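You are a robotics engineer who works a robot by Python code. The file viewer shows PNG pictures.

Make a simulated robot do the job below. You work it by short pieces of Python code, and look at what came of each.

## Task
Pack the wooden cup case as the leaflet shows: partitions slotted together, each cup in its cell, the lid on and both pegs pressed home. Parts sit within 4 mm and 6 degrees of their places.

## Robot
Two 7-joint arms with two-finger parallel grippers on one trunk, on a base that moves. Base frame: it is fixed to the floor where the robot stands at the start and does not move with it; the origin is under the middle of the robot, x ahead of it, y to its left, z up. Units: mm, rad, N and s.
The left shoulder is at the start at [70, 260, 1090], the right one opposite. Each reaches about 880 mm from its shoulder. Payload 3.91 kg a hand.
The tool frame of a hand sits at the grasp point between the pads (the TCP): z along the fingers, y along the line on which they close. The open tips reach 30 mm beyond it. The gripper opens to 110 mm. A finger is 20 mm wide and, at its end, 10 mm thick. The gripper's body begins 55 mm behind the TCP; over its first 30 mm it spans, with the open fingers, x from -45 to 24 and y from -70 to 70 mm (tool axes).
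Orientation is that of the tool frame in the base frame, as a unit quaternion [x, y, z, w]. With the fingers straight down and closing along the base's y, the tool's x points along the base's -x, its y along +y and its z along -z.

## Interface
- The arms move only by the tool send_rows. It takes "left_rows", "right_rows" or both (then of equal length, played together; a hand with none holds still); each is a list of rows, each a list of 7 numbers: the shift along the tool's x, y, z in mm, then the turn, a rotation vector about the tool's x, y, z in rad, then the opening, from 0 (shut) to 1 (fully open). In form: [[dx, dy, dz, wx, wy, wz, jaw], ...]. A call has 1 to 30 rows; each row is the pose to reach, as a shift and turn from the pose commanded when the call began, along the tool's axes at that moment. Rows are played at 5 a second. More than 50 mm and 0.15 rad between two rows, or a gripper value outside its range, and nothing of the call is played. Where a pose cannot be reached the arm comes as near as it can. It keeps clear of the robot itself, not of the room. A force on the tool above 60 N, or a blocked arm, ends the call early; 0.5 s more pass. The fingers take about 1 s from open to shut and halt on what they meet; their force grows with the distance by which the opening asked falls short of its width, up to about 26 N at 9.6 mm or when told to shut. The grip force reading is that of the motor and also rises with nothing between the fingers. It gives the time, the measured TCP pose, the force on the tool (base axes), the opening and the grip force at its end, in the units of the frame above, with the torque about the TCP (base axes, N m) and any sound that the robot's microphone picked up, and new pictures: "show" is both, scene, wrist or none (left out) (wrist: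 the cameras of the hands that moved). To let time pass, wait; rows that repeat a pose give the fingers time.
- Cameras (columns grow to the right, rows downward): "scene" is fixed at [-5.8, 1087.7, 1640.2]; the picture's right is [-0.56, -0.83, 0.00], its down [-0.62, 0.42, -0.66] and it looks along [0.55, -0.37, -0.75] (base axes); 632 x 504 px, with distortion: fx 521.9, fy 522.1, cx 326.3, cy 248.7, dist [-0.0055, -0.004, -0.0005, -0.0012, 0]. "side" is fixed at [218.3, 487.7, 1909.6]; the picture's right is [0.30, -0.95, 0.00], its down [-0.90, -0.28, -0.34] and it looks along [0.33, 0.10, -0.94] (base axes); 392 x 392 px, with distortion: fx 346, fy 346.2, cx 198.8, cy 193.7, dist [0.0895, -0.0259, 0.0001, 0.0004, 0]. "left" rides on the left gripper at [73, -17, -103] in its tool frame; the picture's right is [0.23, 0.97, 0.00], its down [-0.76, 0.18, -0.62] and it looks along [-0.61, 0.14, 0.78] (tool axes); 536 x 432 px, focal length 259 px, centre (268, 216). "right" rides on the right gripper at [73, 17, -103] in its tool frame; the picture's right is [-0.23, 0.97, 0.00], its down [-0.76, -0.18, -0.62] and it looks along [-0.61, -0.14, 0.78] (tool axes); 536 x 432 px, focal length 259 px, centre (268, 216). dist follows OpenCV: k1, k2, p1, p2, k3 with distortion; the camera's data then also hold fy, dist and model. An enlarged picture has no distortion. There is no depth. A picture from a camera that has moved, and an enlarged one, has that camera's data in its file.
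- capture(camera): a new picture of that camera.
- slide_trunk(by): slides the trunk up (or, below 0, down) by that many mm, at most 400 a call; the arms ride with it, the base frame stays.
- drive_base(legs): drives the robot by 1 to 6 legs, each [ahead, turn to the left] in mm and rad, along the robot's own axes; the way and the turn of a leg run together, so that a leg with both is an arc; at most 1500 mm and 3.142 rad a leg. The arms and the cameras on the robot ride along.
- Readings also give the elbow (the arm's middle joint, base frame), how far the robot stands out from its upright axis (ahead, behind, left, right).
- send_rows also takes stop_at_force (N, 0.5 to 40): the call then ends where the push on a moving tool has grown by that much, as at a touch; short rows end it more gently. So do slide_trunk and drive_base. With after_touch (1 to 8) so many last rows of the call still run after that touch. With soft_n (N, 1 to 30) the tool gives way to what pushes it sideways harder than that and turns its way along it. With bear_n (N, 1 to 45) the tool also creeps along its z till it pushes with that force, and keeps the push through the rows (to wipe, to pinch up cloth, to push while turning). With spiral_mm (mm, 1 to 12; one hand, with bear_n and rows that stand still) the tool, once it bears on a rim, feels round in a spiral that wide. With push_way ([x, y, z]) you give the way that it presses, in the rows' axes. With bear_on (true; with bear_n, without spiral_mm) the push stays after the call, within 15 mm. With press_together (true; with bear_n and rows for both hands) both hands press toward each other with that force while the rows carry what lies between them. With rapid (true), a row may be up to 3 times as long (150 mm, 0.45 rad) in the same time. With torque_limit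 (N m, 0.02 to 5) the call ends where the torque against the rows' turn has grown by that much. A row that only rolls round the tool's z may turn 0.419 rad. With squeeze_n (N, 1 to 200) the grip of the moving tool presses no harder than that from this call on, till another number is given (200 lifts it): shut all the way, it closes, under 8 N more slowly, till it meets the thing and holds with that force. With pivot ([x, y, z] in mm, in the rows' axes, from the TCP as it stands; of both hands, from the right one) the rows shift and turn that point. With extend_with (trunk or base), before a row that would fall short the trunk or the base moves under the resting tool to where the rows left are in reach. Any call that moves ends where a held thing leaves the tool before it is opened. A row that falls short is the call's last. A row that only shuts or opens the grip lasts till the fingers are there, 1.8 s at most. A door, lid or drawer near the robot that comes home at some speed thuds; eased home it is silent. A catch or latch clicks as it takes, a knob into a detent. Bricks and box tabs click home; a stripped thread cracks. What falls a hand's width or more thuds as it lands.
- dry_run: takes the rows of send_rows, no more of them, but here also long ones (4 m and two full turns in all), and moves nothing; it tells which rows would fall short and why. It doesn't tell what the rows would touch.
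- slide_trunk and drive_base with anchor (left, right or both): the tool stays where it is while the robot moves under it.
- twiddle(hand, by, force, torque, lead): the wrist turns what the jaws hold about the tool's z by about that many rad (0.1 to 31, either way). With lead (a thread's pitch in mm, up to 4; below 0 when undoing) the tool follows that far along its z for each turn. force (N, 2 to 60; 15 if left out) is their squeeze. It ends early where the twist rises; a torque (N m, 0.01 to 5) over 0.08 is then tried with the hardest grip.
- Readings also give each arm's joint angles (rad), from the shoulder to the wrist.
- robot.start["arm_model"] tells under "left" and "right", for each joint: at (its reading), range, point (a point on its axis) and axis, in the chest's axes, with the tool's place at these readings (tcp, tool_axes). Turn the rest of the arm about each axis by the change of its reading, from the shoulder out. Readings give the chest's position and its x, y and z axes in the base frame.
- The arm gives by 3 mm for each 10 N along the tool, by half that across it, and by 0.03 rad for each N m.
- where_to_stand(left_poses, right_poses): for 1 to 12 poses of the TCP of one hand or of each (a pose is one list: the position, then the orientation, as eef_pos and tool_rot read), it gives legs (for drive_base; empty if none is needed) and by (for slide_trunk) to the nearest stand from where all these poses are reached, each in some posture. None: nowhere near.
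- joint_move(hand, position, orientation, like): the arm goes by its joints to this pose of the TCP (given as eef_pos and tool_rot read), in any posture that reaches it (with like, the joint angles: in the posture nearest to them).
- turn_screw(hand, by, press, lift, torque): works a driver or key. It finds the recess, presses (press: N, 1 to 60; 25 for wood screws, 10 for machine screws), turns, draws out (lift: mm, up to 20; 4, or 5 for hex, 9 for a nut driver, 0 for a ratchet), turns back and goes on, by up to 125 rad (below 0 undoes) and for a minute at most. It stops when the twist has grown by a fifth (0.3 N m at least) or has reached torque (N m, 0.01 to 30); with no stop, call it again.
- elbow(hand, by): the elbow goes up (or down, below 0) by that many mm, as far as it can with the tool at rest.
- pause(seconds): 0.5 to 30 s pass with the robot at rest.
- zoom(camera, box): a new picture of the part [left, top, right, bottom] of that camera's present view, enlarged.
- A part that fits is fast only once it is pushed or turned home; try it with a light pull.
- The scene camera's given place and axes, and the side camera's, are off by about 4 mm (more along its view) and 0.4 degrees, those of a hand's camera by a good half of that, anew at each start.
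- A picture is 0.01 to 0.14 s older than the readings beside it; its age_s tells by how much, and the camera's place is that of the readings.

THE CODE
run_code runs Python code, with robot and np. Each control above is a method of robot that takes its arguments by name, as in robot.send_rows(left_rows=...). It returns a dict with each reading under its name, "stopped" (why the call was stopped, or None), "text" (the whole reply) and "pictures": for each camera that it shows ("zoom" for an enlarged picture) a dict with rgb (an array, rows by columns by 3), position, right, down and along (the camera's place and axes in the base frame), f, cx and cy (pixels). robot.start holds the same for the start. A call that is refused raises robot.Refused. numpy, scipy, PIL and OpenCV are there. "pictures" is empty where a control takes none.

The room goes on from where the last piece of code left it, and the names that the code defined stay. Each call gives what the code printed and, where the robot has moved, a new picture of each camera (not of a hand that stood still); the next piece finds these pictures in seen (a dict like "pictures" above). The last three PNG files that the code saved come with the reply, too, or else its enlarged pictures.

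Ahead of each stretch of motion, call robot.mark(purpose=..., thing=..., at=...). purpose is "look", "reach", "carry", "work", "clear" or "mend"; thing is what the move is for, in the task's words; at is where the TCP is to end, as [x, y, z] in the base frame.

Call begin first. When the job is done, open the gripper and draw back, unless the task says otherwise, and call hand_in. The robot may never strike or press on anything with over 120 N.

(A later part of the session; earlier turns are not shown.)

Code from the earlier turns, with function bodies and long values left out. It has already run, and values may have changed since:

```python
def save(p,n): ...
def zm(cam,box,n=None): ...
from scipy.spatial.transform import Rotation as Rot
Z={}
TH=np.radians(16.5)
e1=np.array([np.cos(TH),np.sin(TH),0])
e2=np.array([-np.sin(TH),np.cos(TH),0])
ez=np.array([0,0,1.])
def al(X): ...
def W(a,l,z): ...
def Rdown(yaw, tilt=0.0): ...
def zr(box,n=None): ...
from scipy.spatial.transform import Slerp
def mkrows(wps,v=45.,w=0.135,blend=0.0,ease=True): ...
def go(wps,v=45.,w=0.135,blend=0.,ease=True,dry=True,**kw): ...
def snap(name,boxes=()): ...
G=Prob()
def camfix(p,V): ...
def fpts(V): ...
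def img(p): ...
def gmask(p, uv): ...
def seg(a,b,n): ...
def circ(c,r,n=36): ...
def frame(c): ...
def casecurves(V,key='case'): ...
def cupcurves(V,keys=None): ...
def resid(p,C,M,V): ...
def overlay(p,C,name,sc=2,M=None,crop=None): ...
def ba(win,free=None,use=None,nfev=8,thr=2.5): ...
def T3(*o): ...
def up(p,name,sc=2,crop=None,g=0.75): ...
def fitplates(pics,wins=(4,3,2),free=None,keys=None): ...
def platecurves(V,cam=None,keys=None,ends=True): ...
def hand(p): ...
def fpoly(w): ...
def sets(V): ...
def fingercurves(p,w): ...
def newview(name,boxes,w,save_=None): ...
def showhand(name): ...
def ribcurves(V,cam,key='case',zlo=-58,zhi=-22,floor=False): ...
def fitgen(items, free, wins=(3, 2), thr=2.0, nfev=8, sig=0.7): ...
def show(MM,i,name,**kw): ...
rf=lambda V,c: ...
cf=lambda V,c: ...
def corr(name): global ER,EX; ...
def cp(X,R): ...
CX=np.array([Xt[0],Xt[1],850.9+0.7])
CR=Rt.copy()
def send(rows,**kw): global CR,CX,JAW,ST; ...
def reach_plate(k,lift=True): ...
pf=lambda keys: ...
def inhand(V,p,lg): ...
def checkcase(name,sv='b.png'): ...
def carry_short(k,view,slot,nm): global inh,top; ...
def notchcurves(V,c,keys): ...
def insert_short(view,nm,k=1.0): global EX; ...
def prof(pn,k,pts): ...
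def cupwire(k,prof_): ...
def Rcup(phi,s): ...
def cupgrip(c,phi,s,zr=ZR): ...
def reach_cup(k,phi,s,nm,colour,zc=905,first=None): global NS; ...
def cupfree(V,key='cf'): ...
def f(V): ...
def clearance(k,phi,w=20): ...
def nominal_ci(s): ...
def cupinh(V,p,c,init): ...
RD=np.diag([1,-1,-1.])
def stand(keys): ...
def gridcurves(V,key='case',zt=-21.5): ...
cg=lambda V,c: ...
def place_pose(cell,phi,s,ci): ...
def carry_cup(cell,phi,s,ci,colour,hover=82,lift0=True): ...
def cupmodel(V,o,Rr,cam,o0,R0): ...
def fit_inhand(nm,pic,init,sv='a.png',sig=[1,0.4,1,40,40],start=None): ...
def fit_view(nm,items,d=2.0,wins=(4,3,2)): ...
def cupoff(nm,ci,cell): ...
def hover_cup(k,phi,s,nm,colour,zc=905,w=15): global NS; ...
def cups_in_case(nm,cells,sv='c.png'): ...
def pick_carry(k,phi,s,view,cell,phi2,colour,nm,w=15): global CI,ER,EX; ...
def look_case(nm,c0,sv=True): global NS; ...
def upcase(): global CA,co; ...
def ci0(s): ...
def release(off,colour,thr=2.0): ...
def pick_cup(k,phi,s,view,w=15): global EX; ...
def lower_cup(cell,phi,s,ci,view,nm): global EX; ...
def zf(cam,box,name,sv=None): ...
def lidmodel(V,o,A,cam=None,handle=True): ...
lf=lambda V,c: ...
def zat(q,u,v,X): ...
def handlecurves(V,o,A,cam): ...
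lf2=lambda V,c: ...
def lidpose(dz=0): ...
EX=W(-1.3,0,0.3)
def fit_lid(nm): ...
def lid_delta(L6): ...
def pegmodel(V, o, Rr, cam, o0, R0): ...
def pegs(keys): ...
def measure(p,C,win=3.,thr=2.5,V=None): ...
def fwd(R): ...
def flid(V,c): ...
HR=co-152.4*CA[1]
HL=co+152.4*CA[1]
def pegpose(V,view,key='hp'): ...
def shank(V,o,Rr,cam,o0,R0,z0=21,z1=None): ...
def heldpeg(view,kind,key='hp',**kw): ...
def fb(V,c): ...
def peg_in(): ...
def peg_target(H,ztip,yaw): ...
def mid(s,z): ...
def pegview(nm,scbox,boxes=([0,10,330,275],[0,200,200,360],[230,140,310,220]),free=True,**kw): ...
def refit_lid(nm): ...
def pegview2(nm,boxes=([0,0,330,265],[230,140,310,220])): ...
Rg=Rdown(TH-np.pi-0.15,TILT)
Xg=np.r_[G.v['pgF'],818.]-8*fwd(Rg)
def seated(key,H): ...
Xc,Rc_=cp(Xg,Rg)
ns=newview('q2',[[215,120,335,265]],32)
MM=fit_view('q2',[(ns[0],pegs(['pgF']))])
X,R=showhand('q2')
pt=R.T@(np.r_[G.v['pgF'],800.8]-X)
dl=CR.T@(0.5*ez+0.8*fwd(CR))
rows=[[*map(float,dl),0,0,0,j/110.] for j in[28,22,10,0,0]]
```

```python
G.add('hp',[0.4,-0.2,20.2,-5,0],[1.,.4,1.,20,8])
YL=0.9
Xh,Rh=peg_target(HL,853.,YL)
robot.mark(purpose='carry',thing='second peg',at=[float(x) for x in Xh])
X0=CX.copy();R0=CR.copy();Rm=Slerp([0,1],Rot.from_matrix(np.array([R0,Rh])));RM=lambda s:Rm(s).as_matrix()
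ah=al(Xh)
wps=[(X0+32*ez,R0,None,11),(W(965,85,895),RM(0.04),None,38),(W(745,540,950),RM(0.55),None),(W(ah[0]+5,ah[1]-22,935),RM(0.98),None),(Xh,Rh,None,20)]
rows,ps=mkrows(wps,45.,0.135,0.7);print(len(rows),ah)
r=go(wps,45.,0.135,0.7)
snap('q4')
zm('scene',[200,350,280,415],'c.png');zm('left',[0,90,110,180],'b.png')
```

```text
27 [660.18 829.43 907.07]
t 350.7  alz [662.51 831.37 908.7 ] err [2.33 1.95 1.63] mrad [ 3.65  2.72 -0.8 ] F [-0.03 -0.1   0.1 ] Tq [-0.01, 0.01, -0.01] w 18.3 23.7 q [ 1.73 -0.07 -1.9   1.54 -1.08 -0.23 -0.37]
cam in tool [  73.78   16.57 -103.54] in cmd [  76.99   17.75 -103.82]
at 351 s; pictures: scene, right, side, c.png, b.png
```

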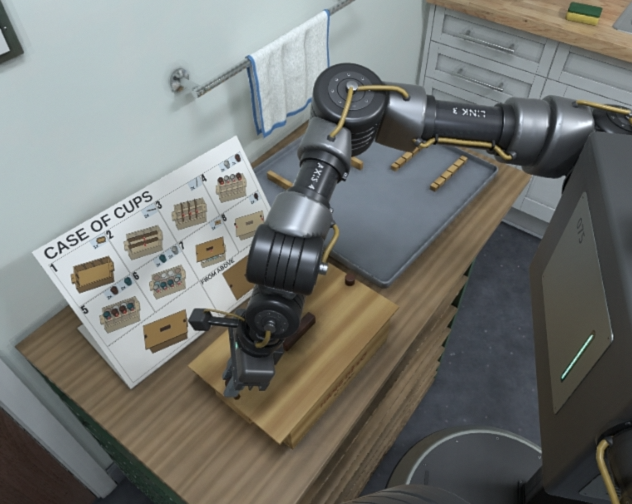

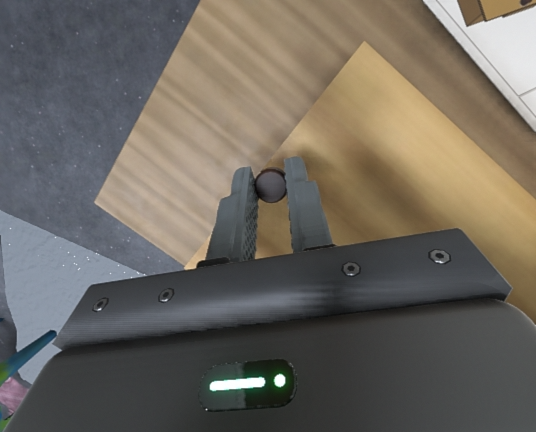

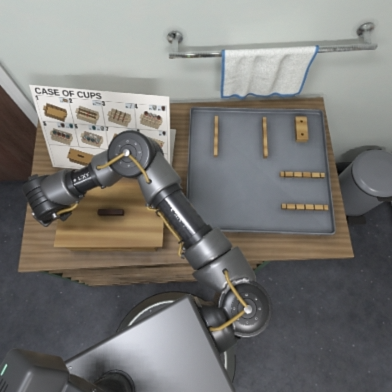

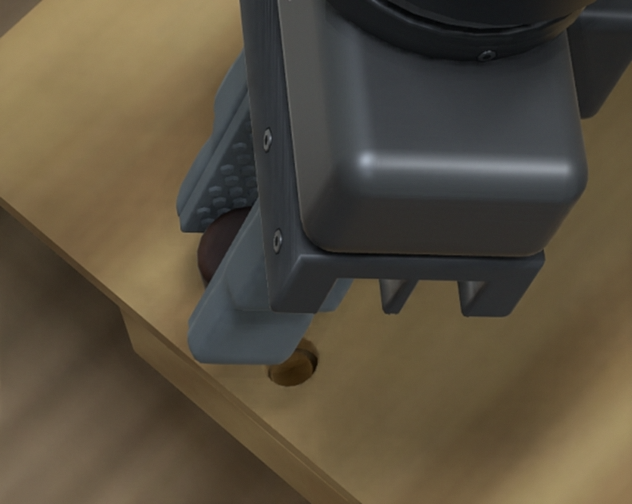

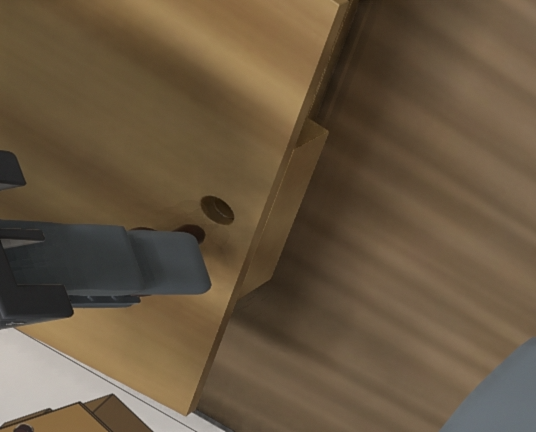

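```python
HID='h1'
BX=([170,20,536,315],[230,140,310,220])
def pegview2(nm,boxes=BX,sd=(1.5,.3,1.5,40,15)):
    ns=newview(nm,list(boxes),20);Z[ns[-1]]['poly']=[(0,440),(1,440),(0,441)]
    fl=lambda V,c:{k:v for k,v in flid(V,c).items() if k!=HID}
    it=[(n,fl) for n in ns[:-1]];fit_view(nm,it)
    G.add('hp',G.v['hp'].copy(),list(sd))
    MM=fitgen(it+[(ns[-1],heldpeg(nm,'hand'))],['v_'+nm,'hp'],wins=(6,4,2),sig=0.7)
    showhand(nm);o,Rp=pegpose(G.v,nm);tip=o+Rp[:,2]*(15.6+G.v['sh'][1])
    print('hp',G.v['hp'],G.sd['hp'],'top',al(o),'tip',al(tip),'axis',al(Rp[:,2])[:2]*1e3);return MM,o,tip,Rp
MM,o,tip,Rp=pegview2('q4',sd=(1,.3,.6,15,6));print('tip-hole',al(tip-HL));show(MM,0,'a.png');show(MM,1,'b.png')
zf('scene',[218,375,258,407],'sc_q4')
C=heldpeg('q4','all')(G.v,camfix(Z['sc_q4'],G.v)[0]);C.update(pegmodel(G.v,o,Rp,camfix(Z['sc_q4'],G.v)[0],o,Rp));C.update(flid(G.v,None))
overlay(Z['sc_q4'],C,'c.png')
```

```text
cam in tool [  73.78   16.57 -103.54] in cmd [  76.99   17.75 -103.82]
score 35 q4_0:35/0.04 q4_1:26/0.26
q4 hand [662.91 830.69 909.1 ] fit-read [ 0.41 -0.69  0.4 ] fit-cmd [2.73 1.26 2.02] rot fit-read [-2.06 -2.13 -1.26] fit-cmd [ 1.59  0.58 -2.06]
hp [ 0.53 -0.21 20.36 -8.16  0.51] [0.34 0.08 0.45 7.57 4.85] top [668.27 837.79 890.77] tip [668.16 837.76 854.94] axis [-2.97 -0.61]
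tip-hole [ 2.73  1.4  18.04]
at 351 s; pictures: a.png, b.png, c.png
```

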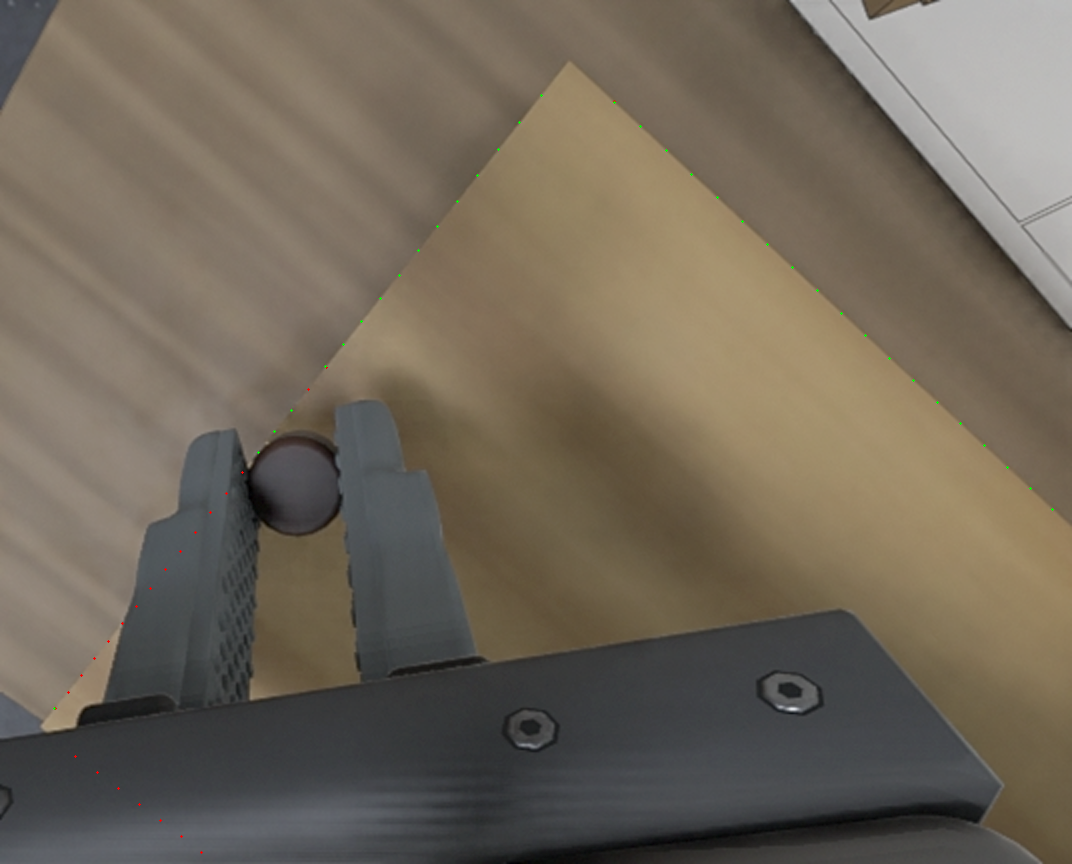

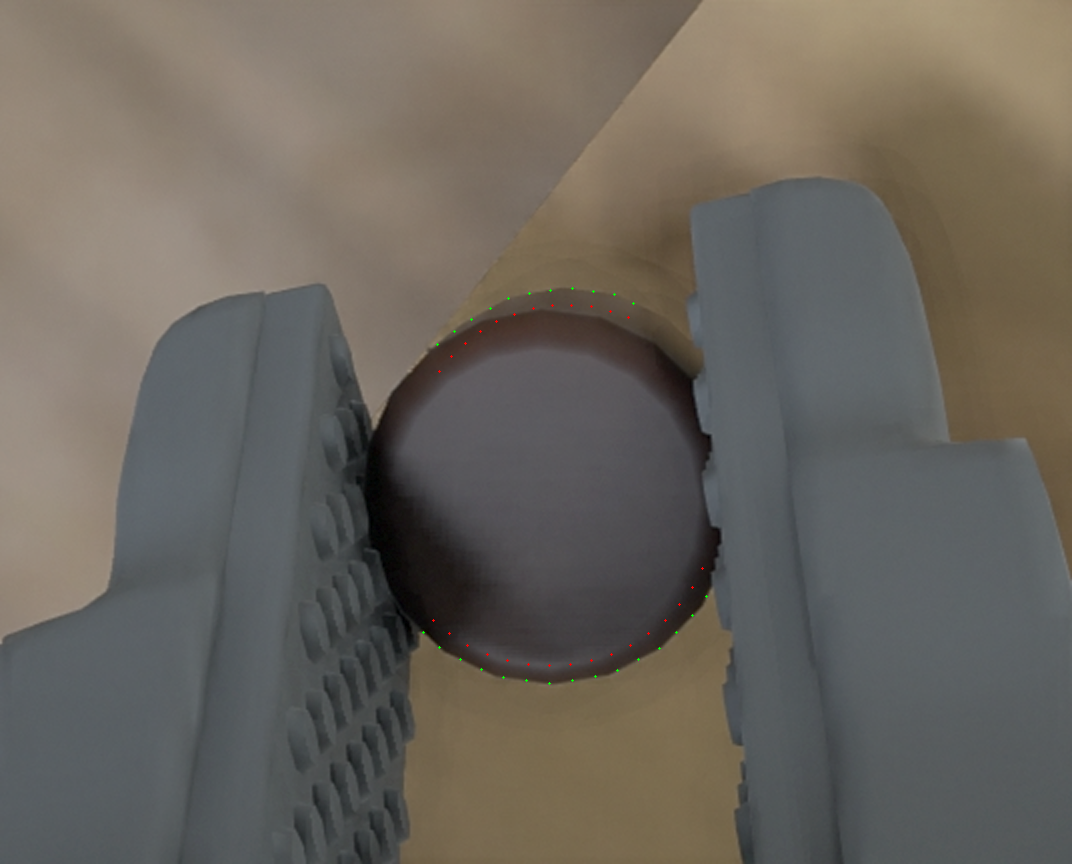

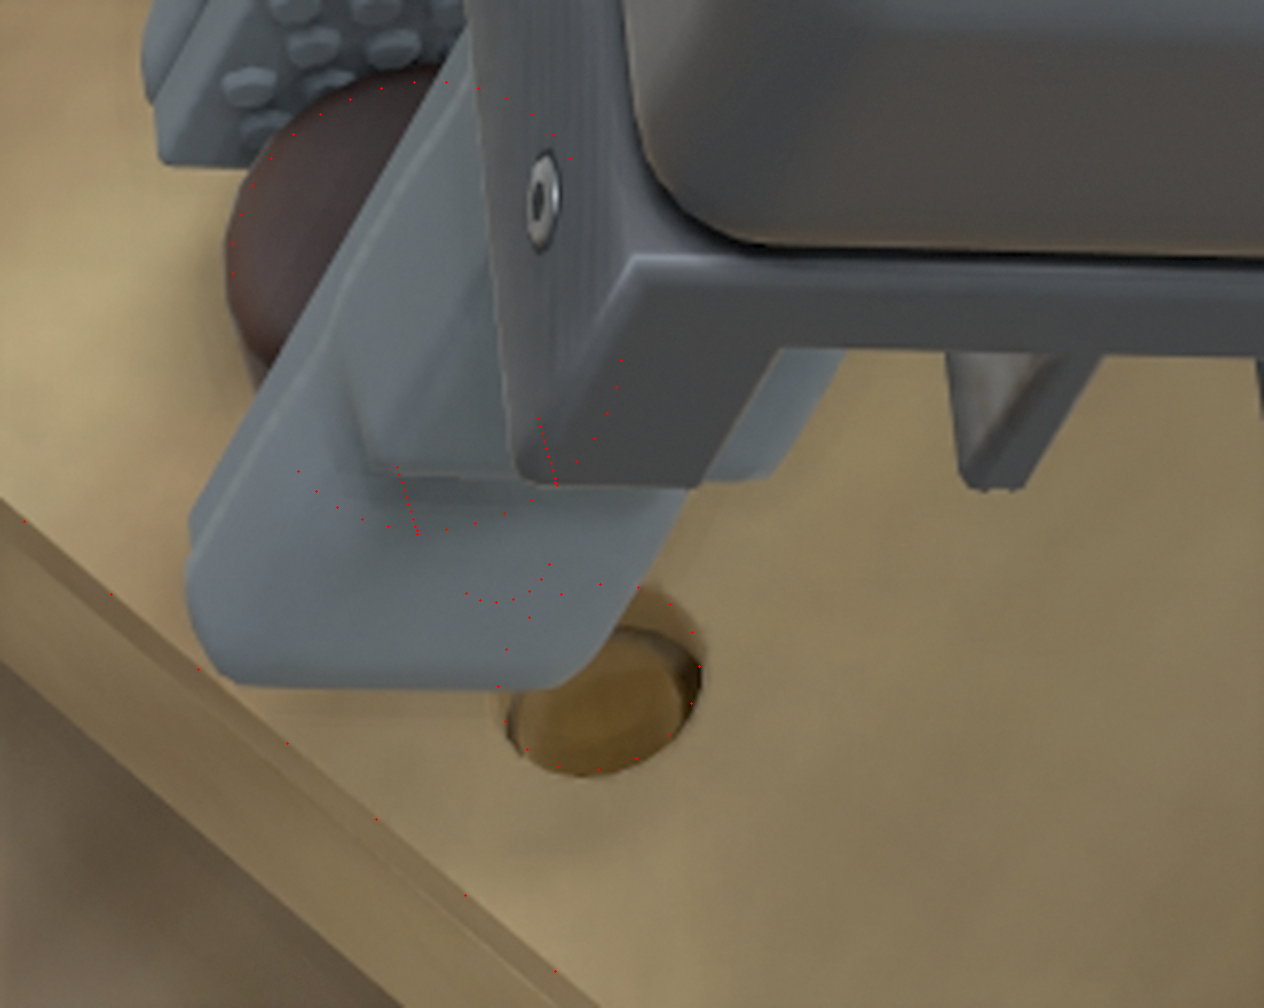

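```python
d=-2.1*e1-1.1*e2
X1=CX+d-4*ez;X2=CX+d+(841.3-tip[2])*ez
r=go([(X1,CR,None),(X2,CR,None)],v=5,stop_at_force=4)
refit_lid('q5')
MM,o,tip,Rp=pegview2('q5',boxes=([170,0,536,295],BX[1]),sd=(.3,.2,.3,15,6));print('tip-hole',al(tip-HL));show(MM,0,'a.png')
zm('left',[20,115,70,155],'b.png')
```

```text
t 352.1  alz [658.08 828.41 894.3 ] err [0.   0.08 0.87] mrad [ 3.65  2.72 -0.8 ] F [0.56 0.15 0.  ] Tq [-0.02, -0.02, -0.04] w 18.3 23.9 q [ 1.71 -0.07 -1.92  1.55 -1.07 -0.26 -0.36]
scl_q5:137/0.11 sil_q5:125/0.33
lid [665.95 683.69 842.99   9.55   1.17   1.53] change [ 0.02 -0.06 -0.16 -0.51 -0.14  0.49]
cam in tool [  74.08   17.52 -102.75] in cmd [  74.33   18.03 -103.53]
score 34 q5_0:34/0.07 q5_1:24/0.31
q5 hand [659.43 828.21 894.64] fit-read [ 1.35 -0.2   0.34] fit-cmd [ 1.35 -0.12  1.21] rot fit-read [-2.17 -1.67 -1.98] fit-cmd [ 1.48  1.05 -2.79]
hp [ 0.54 -0.19 20.37 -9.11 -2.32] [0.18 0.06 0.23 4.92 5.13] top [664.81 835.3  876.31] tip [664.74 835.18 840.48] axis [-1.85 -3.24]
tip-hole [-0.68 -1.18  3.58]
at 352 s; pictures: scene, right, side, a.png, b.png
```

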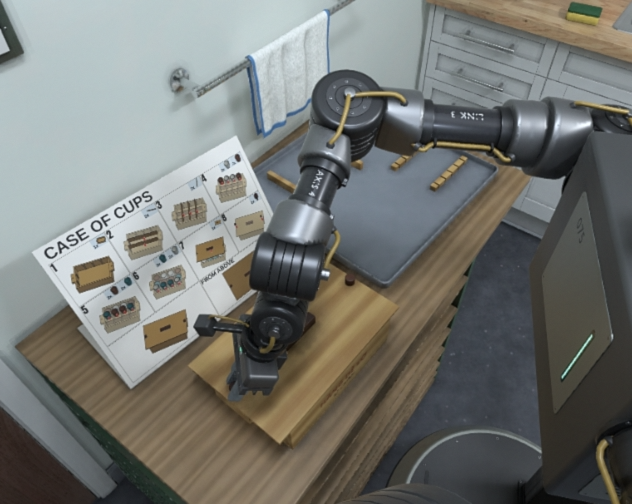

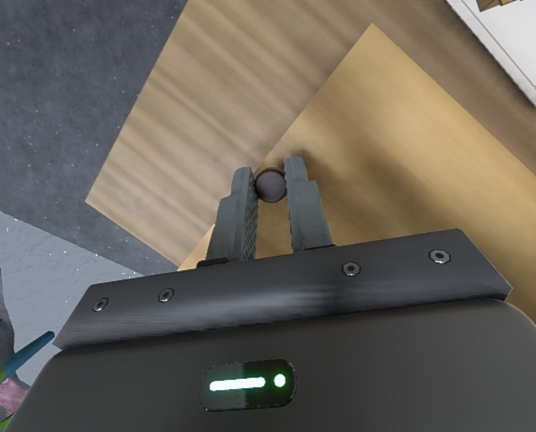

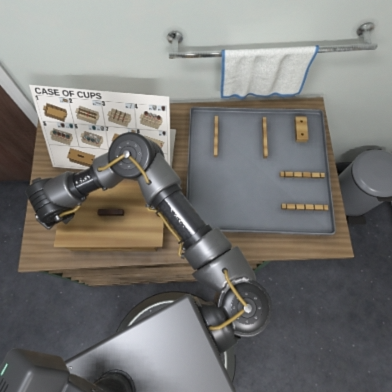

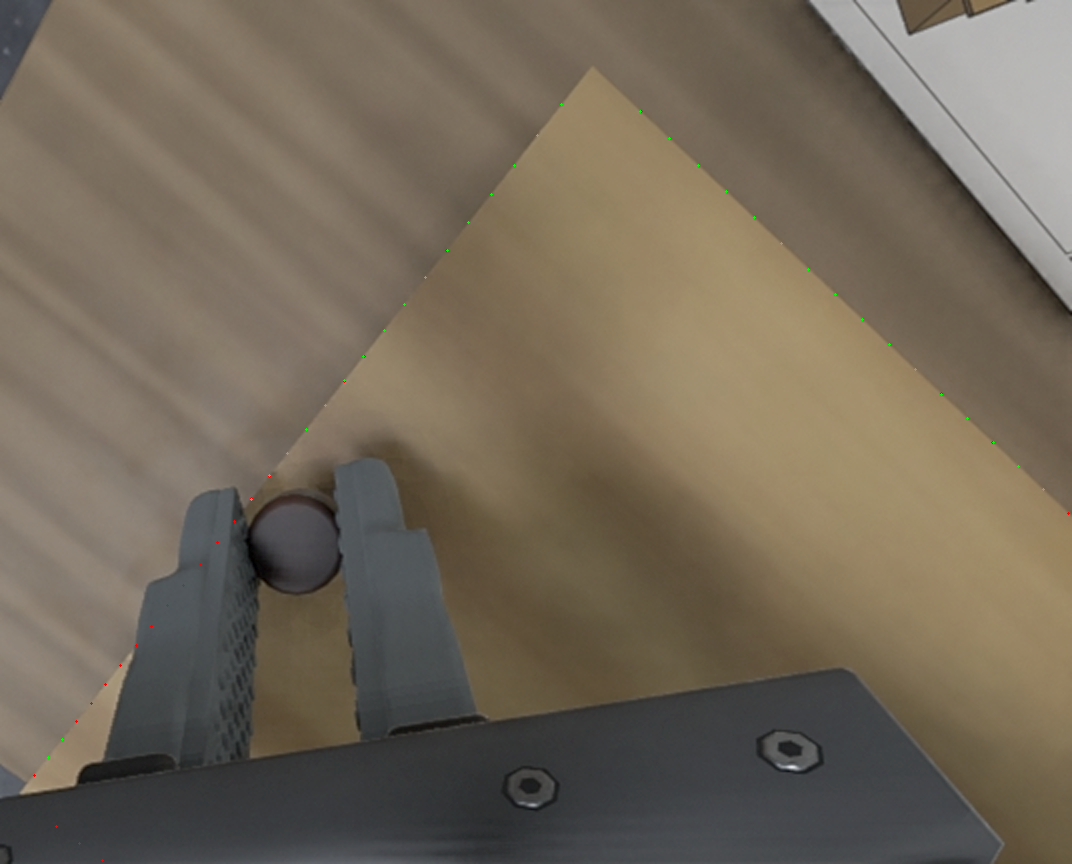

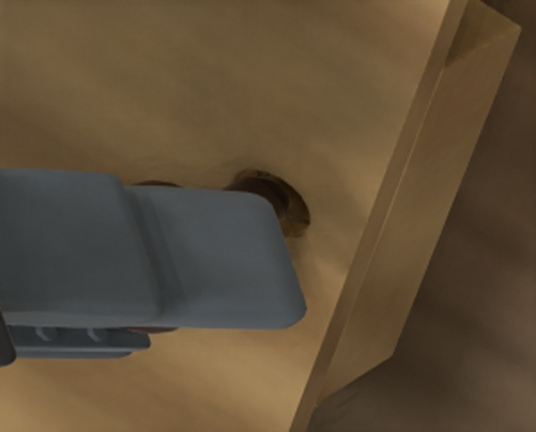

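```python
robot.mark(purpose='work',thing='second peg',at=[float(x) for x in CX+(822.9-tip[2])*ez])
d=(HL-tip)*0.9;d[2]=0
X1=CX+d-1.5*ez;X2=CX+d+(827.5-tip[2])*ez
r=go([(X1,CR,None,1.5),(X2,CR,None)],v=2.5,stop_at_force=8)
refit_lid('q6')
MM,o,tip,Rp=pegview2('q6',boxes=([170,0,536,295],BX[1]),sd=(.6,.3,.6,30,12));print('tip-hole',al(tip-HL));show(MM,1,'a.png')
zm('left',[20,115,70,155],'b.png')
```

```text
t 354.0  alz [659.38 831.05 883.8 ] err [0.69 1.66 3.34] mrad [ 2.96 -1.6  -1.63] F [ 2.1  -2.08  2.2 ] Tq [-0.04, -0.12, -0.05] w 18.3 24.2 q [ 1.68 -0.08 -1.93  1.52 -1.05 -0.27 -0.38]
scl_q6:132/0.09 sil_q6:123/0.47
lid [666.03 683.69 842.94  10.07   0.48   0.11] change [ 0.08  0.   -0.05  0.52 -0.69 -1.42]
cam in tool [  73.5    16.43 -103.86] in cmd [  76.08   16.05 -106.44]
score 32 q6_0:32/0.06 q6_1:25/0.25
q6 hand [659.83 829.77 884.42] fit-read [ 0.44 -1.28  0.62] fit-cmd [1.13 0.38 3.96] rot fit-read [-1.72 -1.38 -1.47] fit-cmd [ 1.24 -2.98 -3.09]
hp [  0.57  -0.22  20.37 -16.1  -13.56] [0.34 0.08 0.44 7.77 7.49] top [665.27 836.89 866.12] tip [665.51 836.32 830.29] axis [  6.66 -15.9 ]
tip-hole [ 0.08 -0.04 -6.61]
at 354 s; pictures: scene, right, side, a.png, b.png
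```

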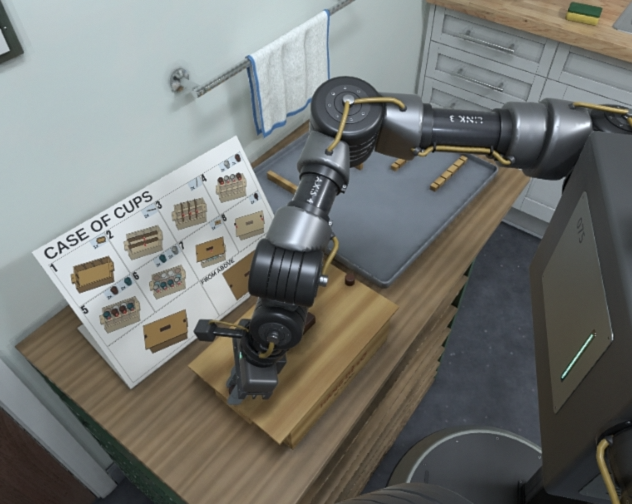

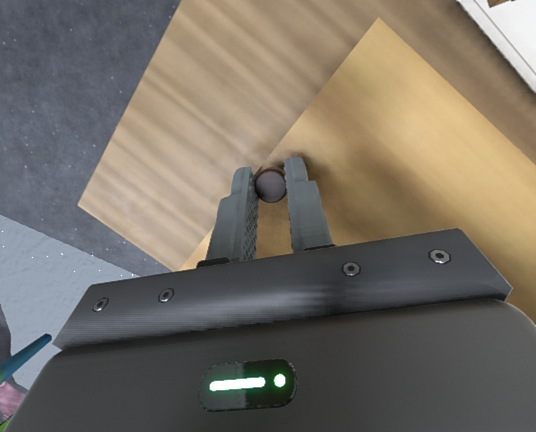

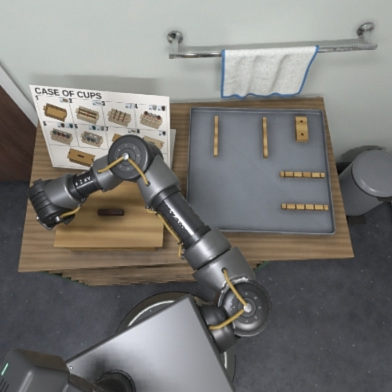

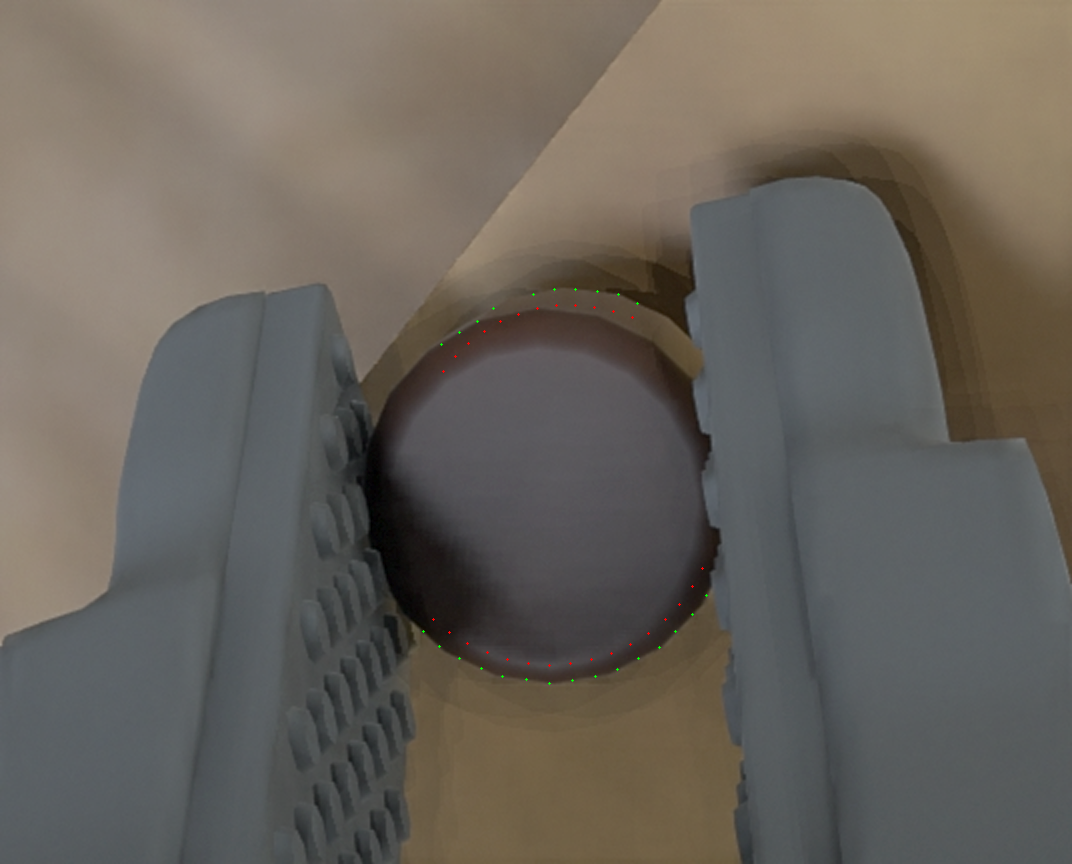

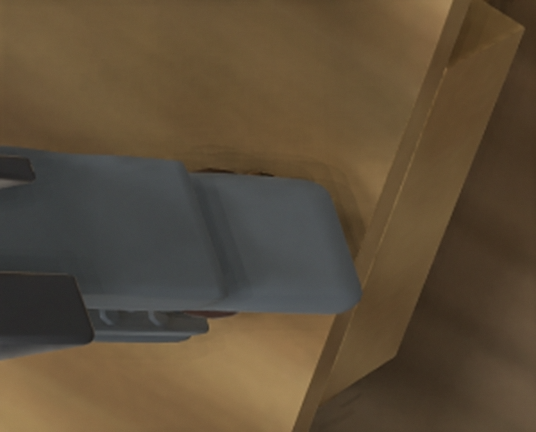

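```python
f_=fwd(CR);d=0.7*e1-0.9*e2
X1=CX+d-2*ez;X2=CX+d+1.0*f_-14.5*ez
r=go([(X1,CR,None),(X2,CR,None)],v=1.6,ease=False,stop_at_force=25)
refit_lid('q7')
MM,o,tip,Rp=pegview2('q7',boxes=([170,0,536,295],BX[1]),sd=(.6,.3,.6,30,12))
```

```text
t 356.2  alz [659.88 829.55 876.8 ] err [-0.14  0.28 10.84] mrad [ 5.41 -2.88 -1.51] F [-0.99 -1.58 18.4 ] Tq [-0.08, -0.03, 0.01] w 18.2 23.8 q [ 1.67 -0.08 -1.94  1.51 -1.04 -0.28 -0.39]
    ['heard: snap']
scl_q7:133/0.08 sil_q7:103/0.37
lid [665.99 683.7  842.97  10.06   0.47   0.69] change [-0.04  0.01  0.03 -0.01 -0.    0.58]
cam in tool [  73.09   15.05 -102.67] in cmd [  77.03   14.95 -112.93]
score 28 q7_0:28/0.04 q7_1:26/0.42
q7 hand [659.77 829.4  876.86] fit-read [-0.11 -0.15  0.06] fit-cmd [-0.25  0.13 10.9 ] rot fit-read [ 0.59 -0.5  -0.35] fit-cmd [ 6.   -3.38 -1.86]
hp [  0.48  -0.2   20.46 -17.8   -9.16] [0.34 0.08 0.44 8.05 7.24] top [665.2  836.58 858.48] tip [665.29 836.23 822.64] axis [ 2.54 -9.7 ]
at 356 s; pictures: scene, right, side, 741_zoom.png, 743_zoom.png, 744_zoom.png
```

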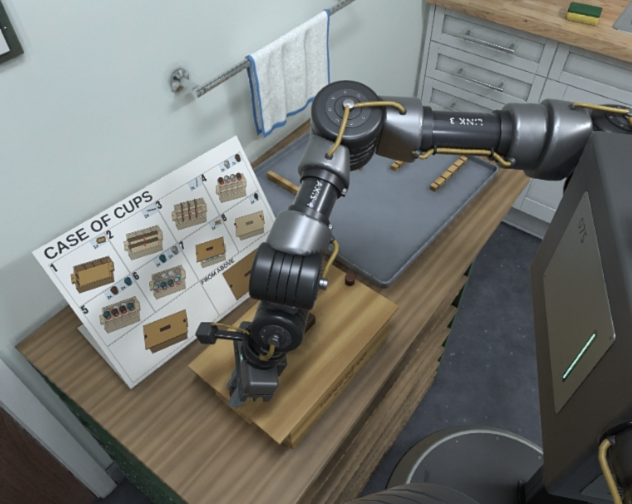

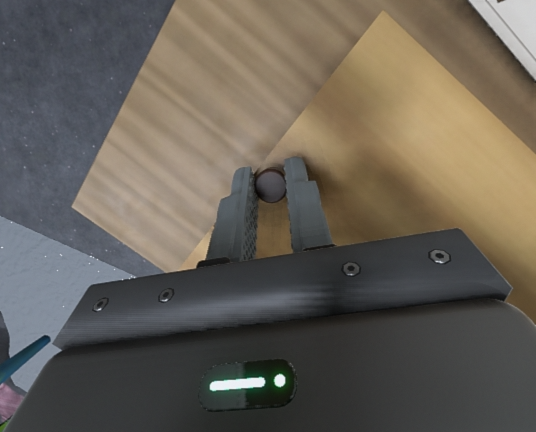

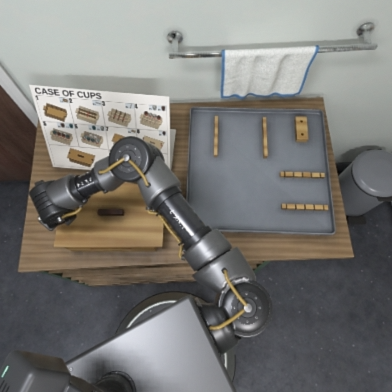

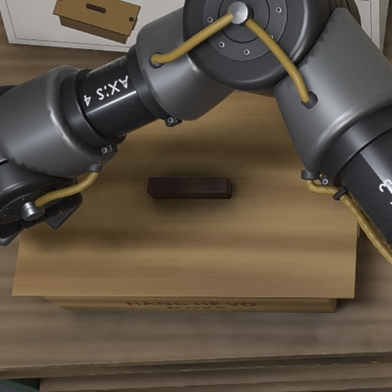

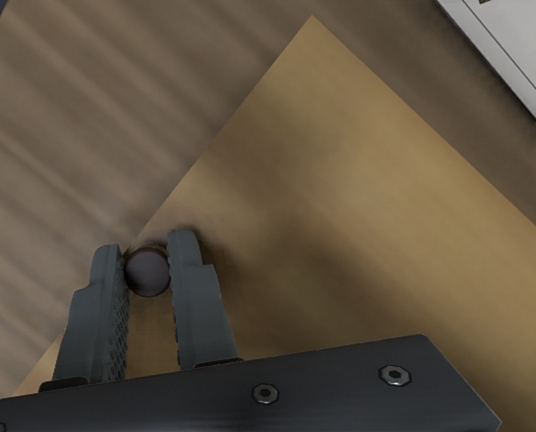

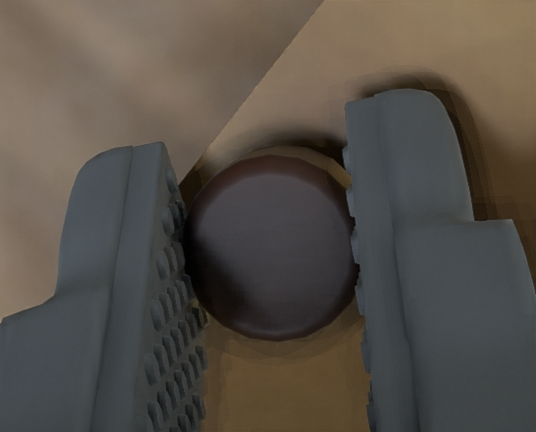

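```python
rows,_=mkrows([(CX-1.0*f_+9.0*ez,CR,None)],v=3.2,ease=False)
r=send(rows+[rows[-1]]*2);print(al(r['right_mean force']))
MM,o,tip,Rp=pegview2('q8',boxes=([170,0,536,295],BX[1]),sd=(.6,.3,.6,30,12));show(MM,0,'a.png')
```

```text
t 357.3  alz [660.03 829.71 876.8 ] err [0.63 1.22 1.84] mrad [ 2.56 -1.73 -0.01] F [ 0.96  0.76 -2.  ] Tq [-0.02, -0.06, -0.02] w 18.2 24.2 q [ 1.67 -0.08 -1.93  1.52 -1.04 -0.28 -0.39]
[ 1.57  0.24 -1.1 ]
cam in tool [  75.11   16.57 -102.03] in cmd [  76.79   16.33 -103.38]
score 27 q8_0:27/0.05 q8_1:26/0.38
q8 hand [660.02 829.6  876.52] fit-read [-0.01 -0.1  -0.28] fit-cmd [0.62 1.12 1.57] rot fit-read [-1.14  0.73 -1.73] fit-cmd [ 1.41 -1.   -1.73]
hp [  0.44  -0.21  20.51 -22.88 -11.39] [0.34 0.08 0.44 7.73 7.14] top [665.39 836.69 858.04] tip [665.35 835.99 822.21] axis [ -1.22 -19.6 ]
at 357 s; pictures: scene, side, a.png
```

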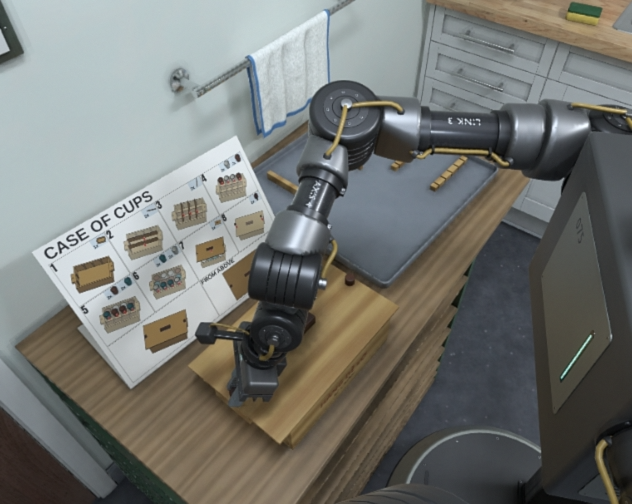

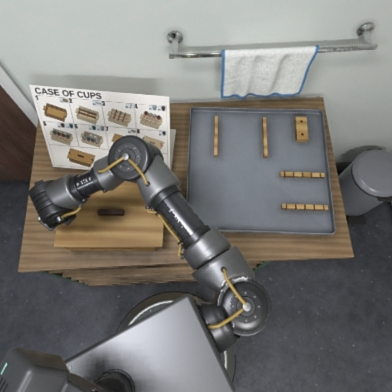

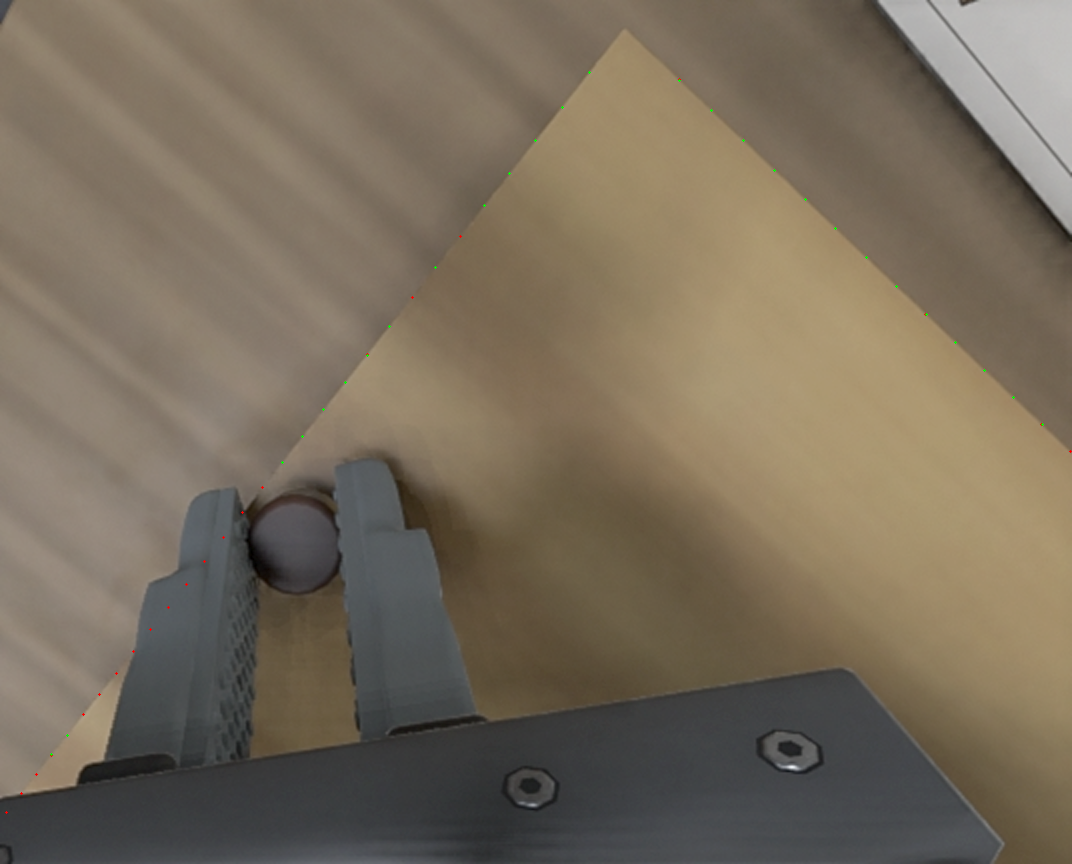

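```python
dl=CR.T@(1.5*ez);row=[*map(float,dl),0,0,0,0]
r=send([row]*3);print(al(r['right_mean force']))
MM,o,tip,Rp=pegview2('q9',boxes=([170,0,536,295],BX[1]),sd=(.6,.3,.6,30,12));refit_lid('q9');show(MM,0,'a.png')
```

```text
t 358.0  alz [660.03 829.71 876.8 ] err [0.63 1.22 0.34] mrad [ 0.38  0.08 -2.83] F [ 1.85  1.33 -5.7 ] Tq [0.02, -0.08, -0.01] w 18.2 23.8 q [ 1.67 -0.08 -1.93  1.52 -1.04 -0.28 -0.39]
[ 1.63  0.56 -4.29]
cam in tool [  74.99   16.54 -102.17] in cmd [  76.29   16.39 -101.96]
score 27 q9_0:27/0.05 q9_1:26/0.35
q9 hand [660.09 829.63 876.52] fit-read [ 0.06 -0.07 -0.28] fit-cmd [0.69 1.15 0.06] rot fit-read [ 0.44 -0.26  0.88] fit-cmd [ 0.82 -0.18 -1.95]
hp [  0.43  -0.22  20.53 -22.32 -13.07] [0.34 0.08 0.44 7.76 7.23] top [665.44 836.71 858.  ] tip [665.43 835.97 822.17] axis [ -0.37 -20.82]
scl_q9:126/0.09 sil_q9:115/0.33
lid [665.98 683.77 843.07  10.44   0.77   0.04] change [-0.01  0.07  0.09  0.37  0.29 -0.65]
at 358 s; pictures: scene, side, a.png
```

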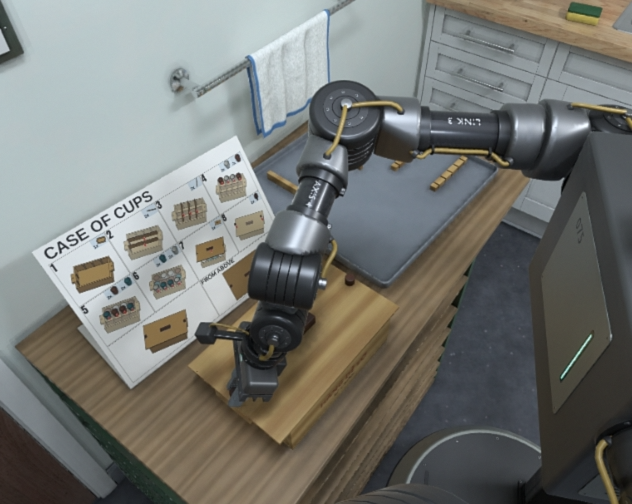

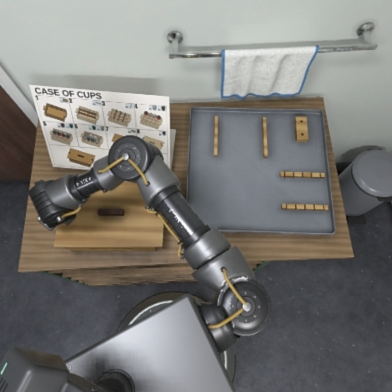

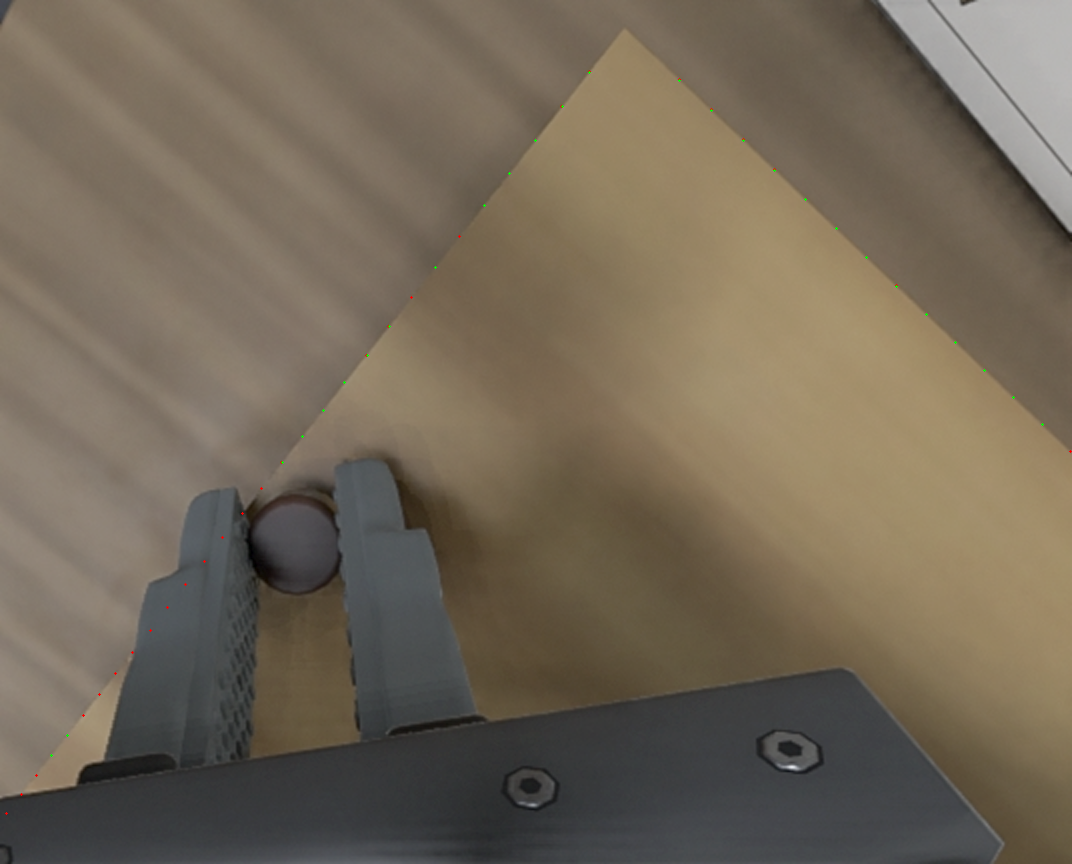

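```python
Xe=W(660,700,1040)
robot.mark(purpose='clear',thing='second peg',at=[float(x) for x in Xe])
dl=CR.T@(-1.2*ez)
r=send([[*map(float,dl),0,0,0,j/110.] for j in(24,34,40)])
X0=CX.copy();R0=CR.copy()
r=go([(X0+35*ez,R0,60,22),(X0*0.7+Xe*0.3+30*ez,R0,90,38),(Xe,Rdown(TH-np.pi+0.9,-0.25),110,40)],45.,0.135,0.7)
refit_lid('end')
zf('scene',[330,258,370,290],'sc_pR2');zf('scene',[213,376,257,411],'sc_pL2')
zm('scene',[175,235,415,460],'a.png')
G.add('pL',[665.43,836.36,858.7],[.3,.3,3]);G.add('pR',[667.8,531.57,858.7],[.3,.3,3])
MM=fitgen([('sc_pR2',seated('pR',HR)),('sc_pL2',seated('pL',HL))],['pR','pL'],wins=(8,5,3));print('pegs',G.v['pR'],G.v['pL']);show(MM,0,'b.png',sc=1);show(MM,1,'c.png',sc=1)
```

```text
t 358.9  alz [659.49 828.93 877.8 ] err [0.09 0.44 2.54] mrad [1.97 0.14 0.23] F [ 0.62  0.34 -0.7 ] Tq [-0.06, -0.01, -0.01] w 40.4 0.1 q [ 1.67 -0.08 -1.93  1.52 -1.05 -0.28 -0.38]
t 361.0  alz [ 657.24  704.44 1044.3 ] err [-2.76  4.44  4.3 ] mrad [ 2.74 -0.35 -1.18] F [-0.18 -0.26 -0.3 ] Tq [-0.01, 0.0, 0.02] w 108.3 0.0 q [ 2.06  0.2  -1.79  1.93 -1.22  0.16 -0.23]
scl_end:140/0.08 sil_end:132/0.26
lid [665.93 683.73 843.13  10.26   1.43   1.07] change [-0.05 -0.04  0.06 -0.18  0.66  1.03]
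sc_pR2:44/0.52 sc_pL2:43/0.31
pegs [667.94 531.49 858.32] [665.37 836.37 857.99]
at 361 s; pictures: scene, right, side, a.png, b.png, c.png
```

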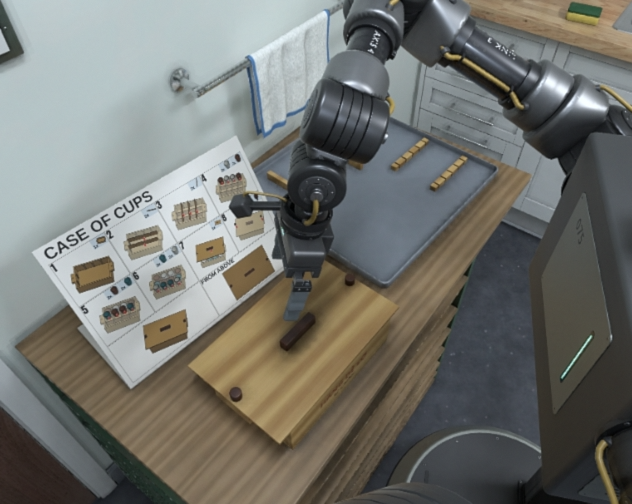

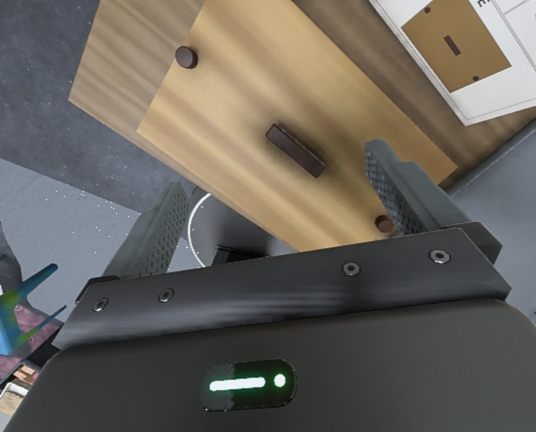

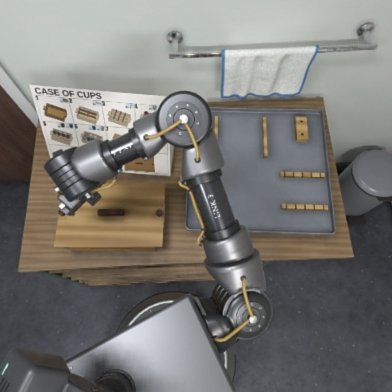

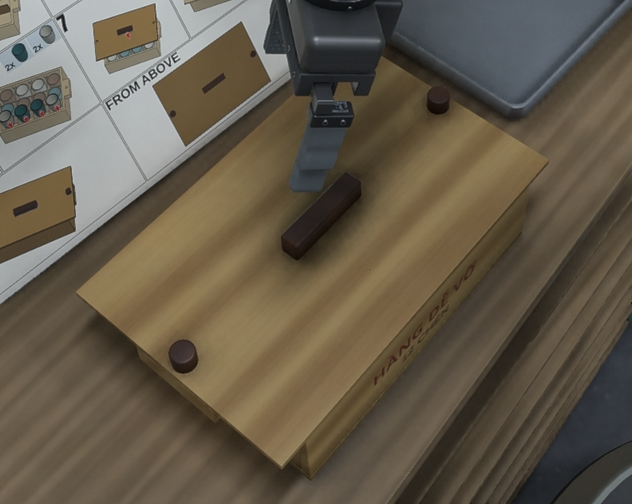

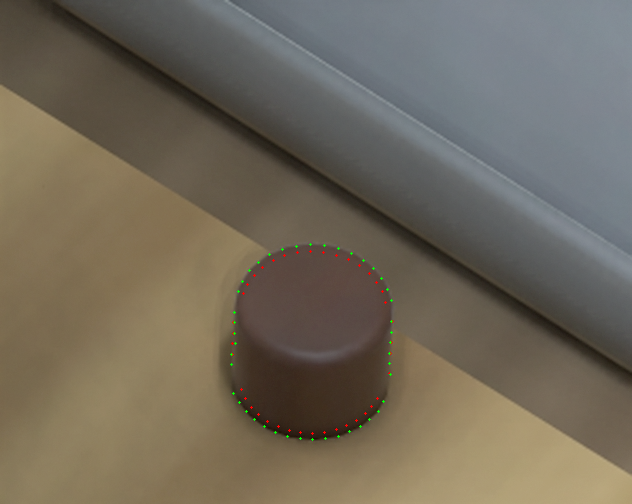

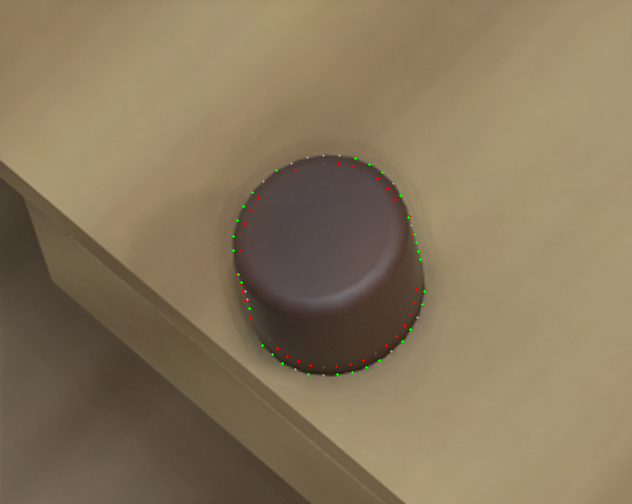

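Request:
hand_in()

```text
Handed in.
```

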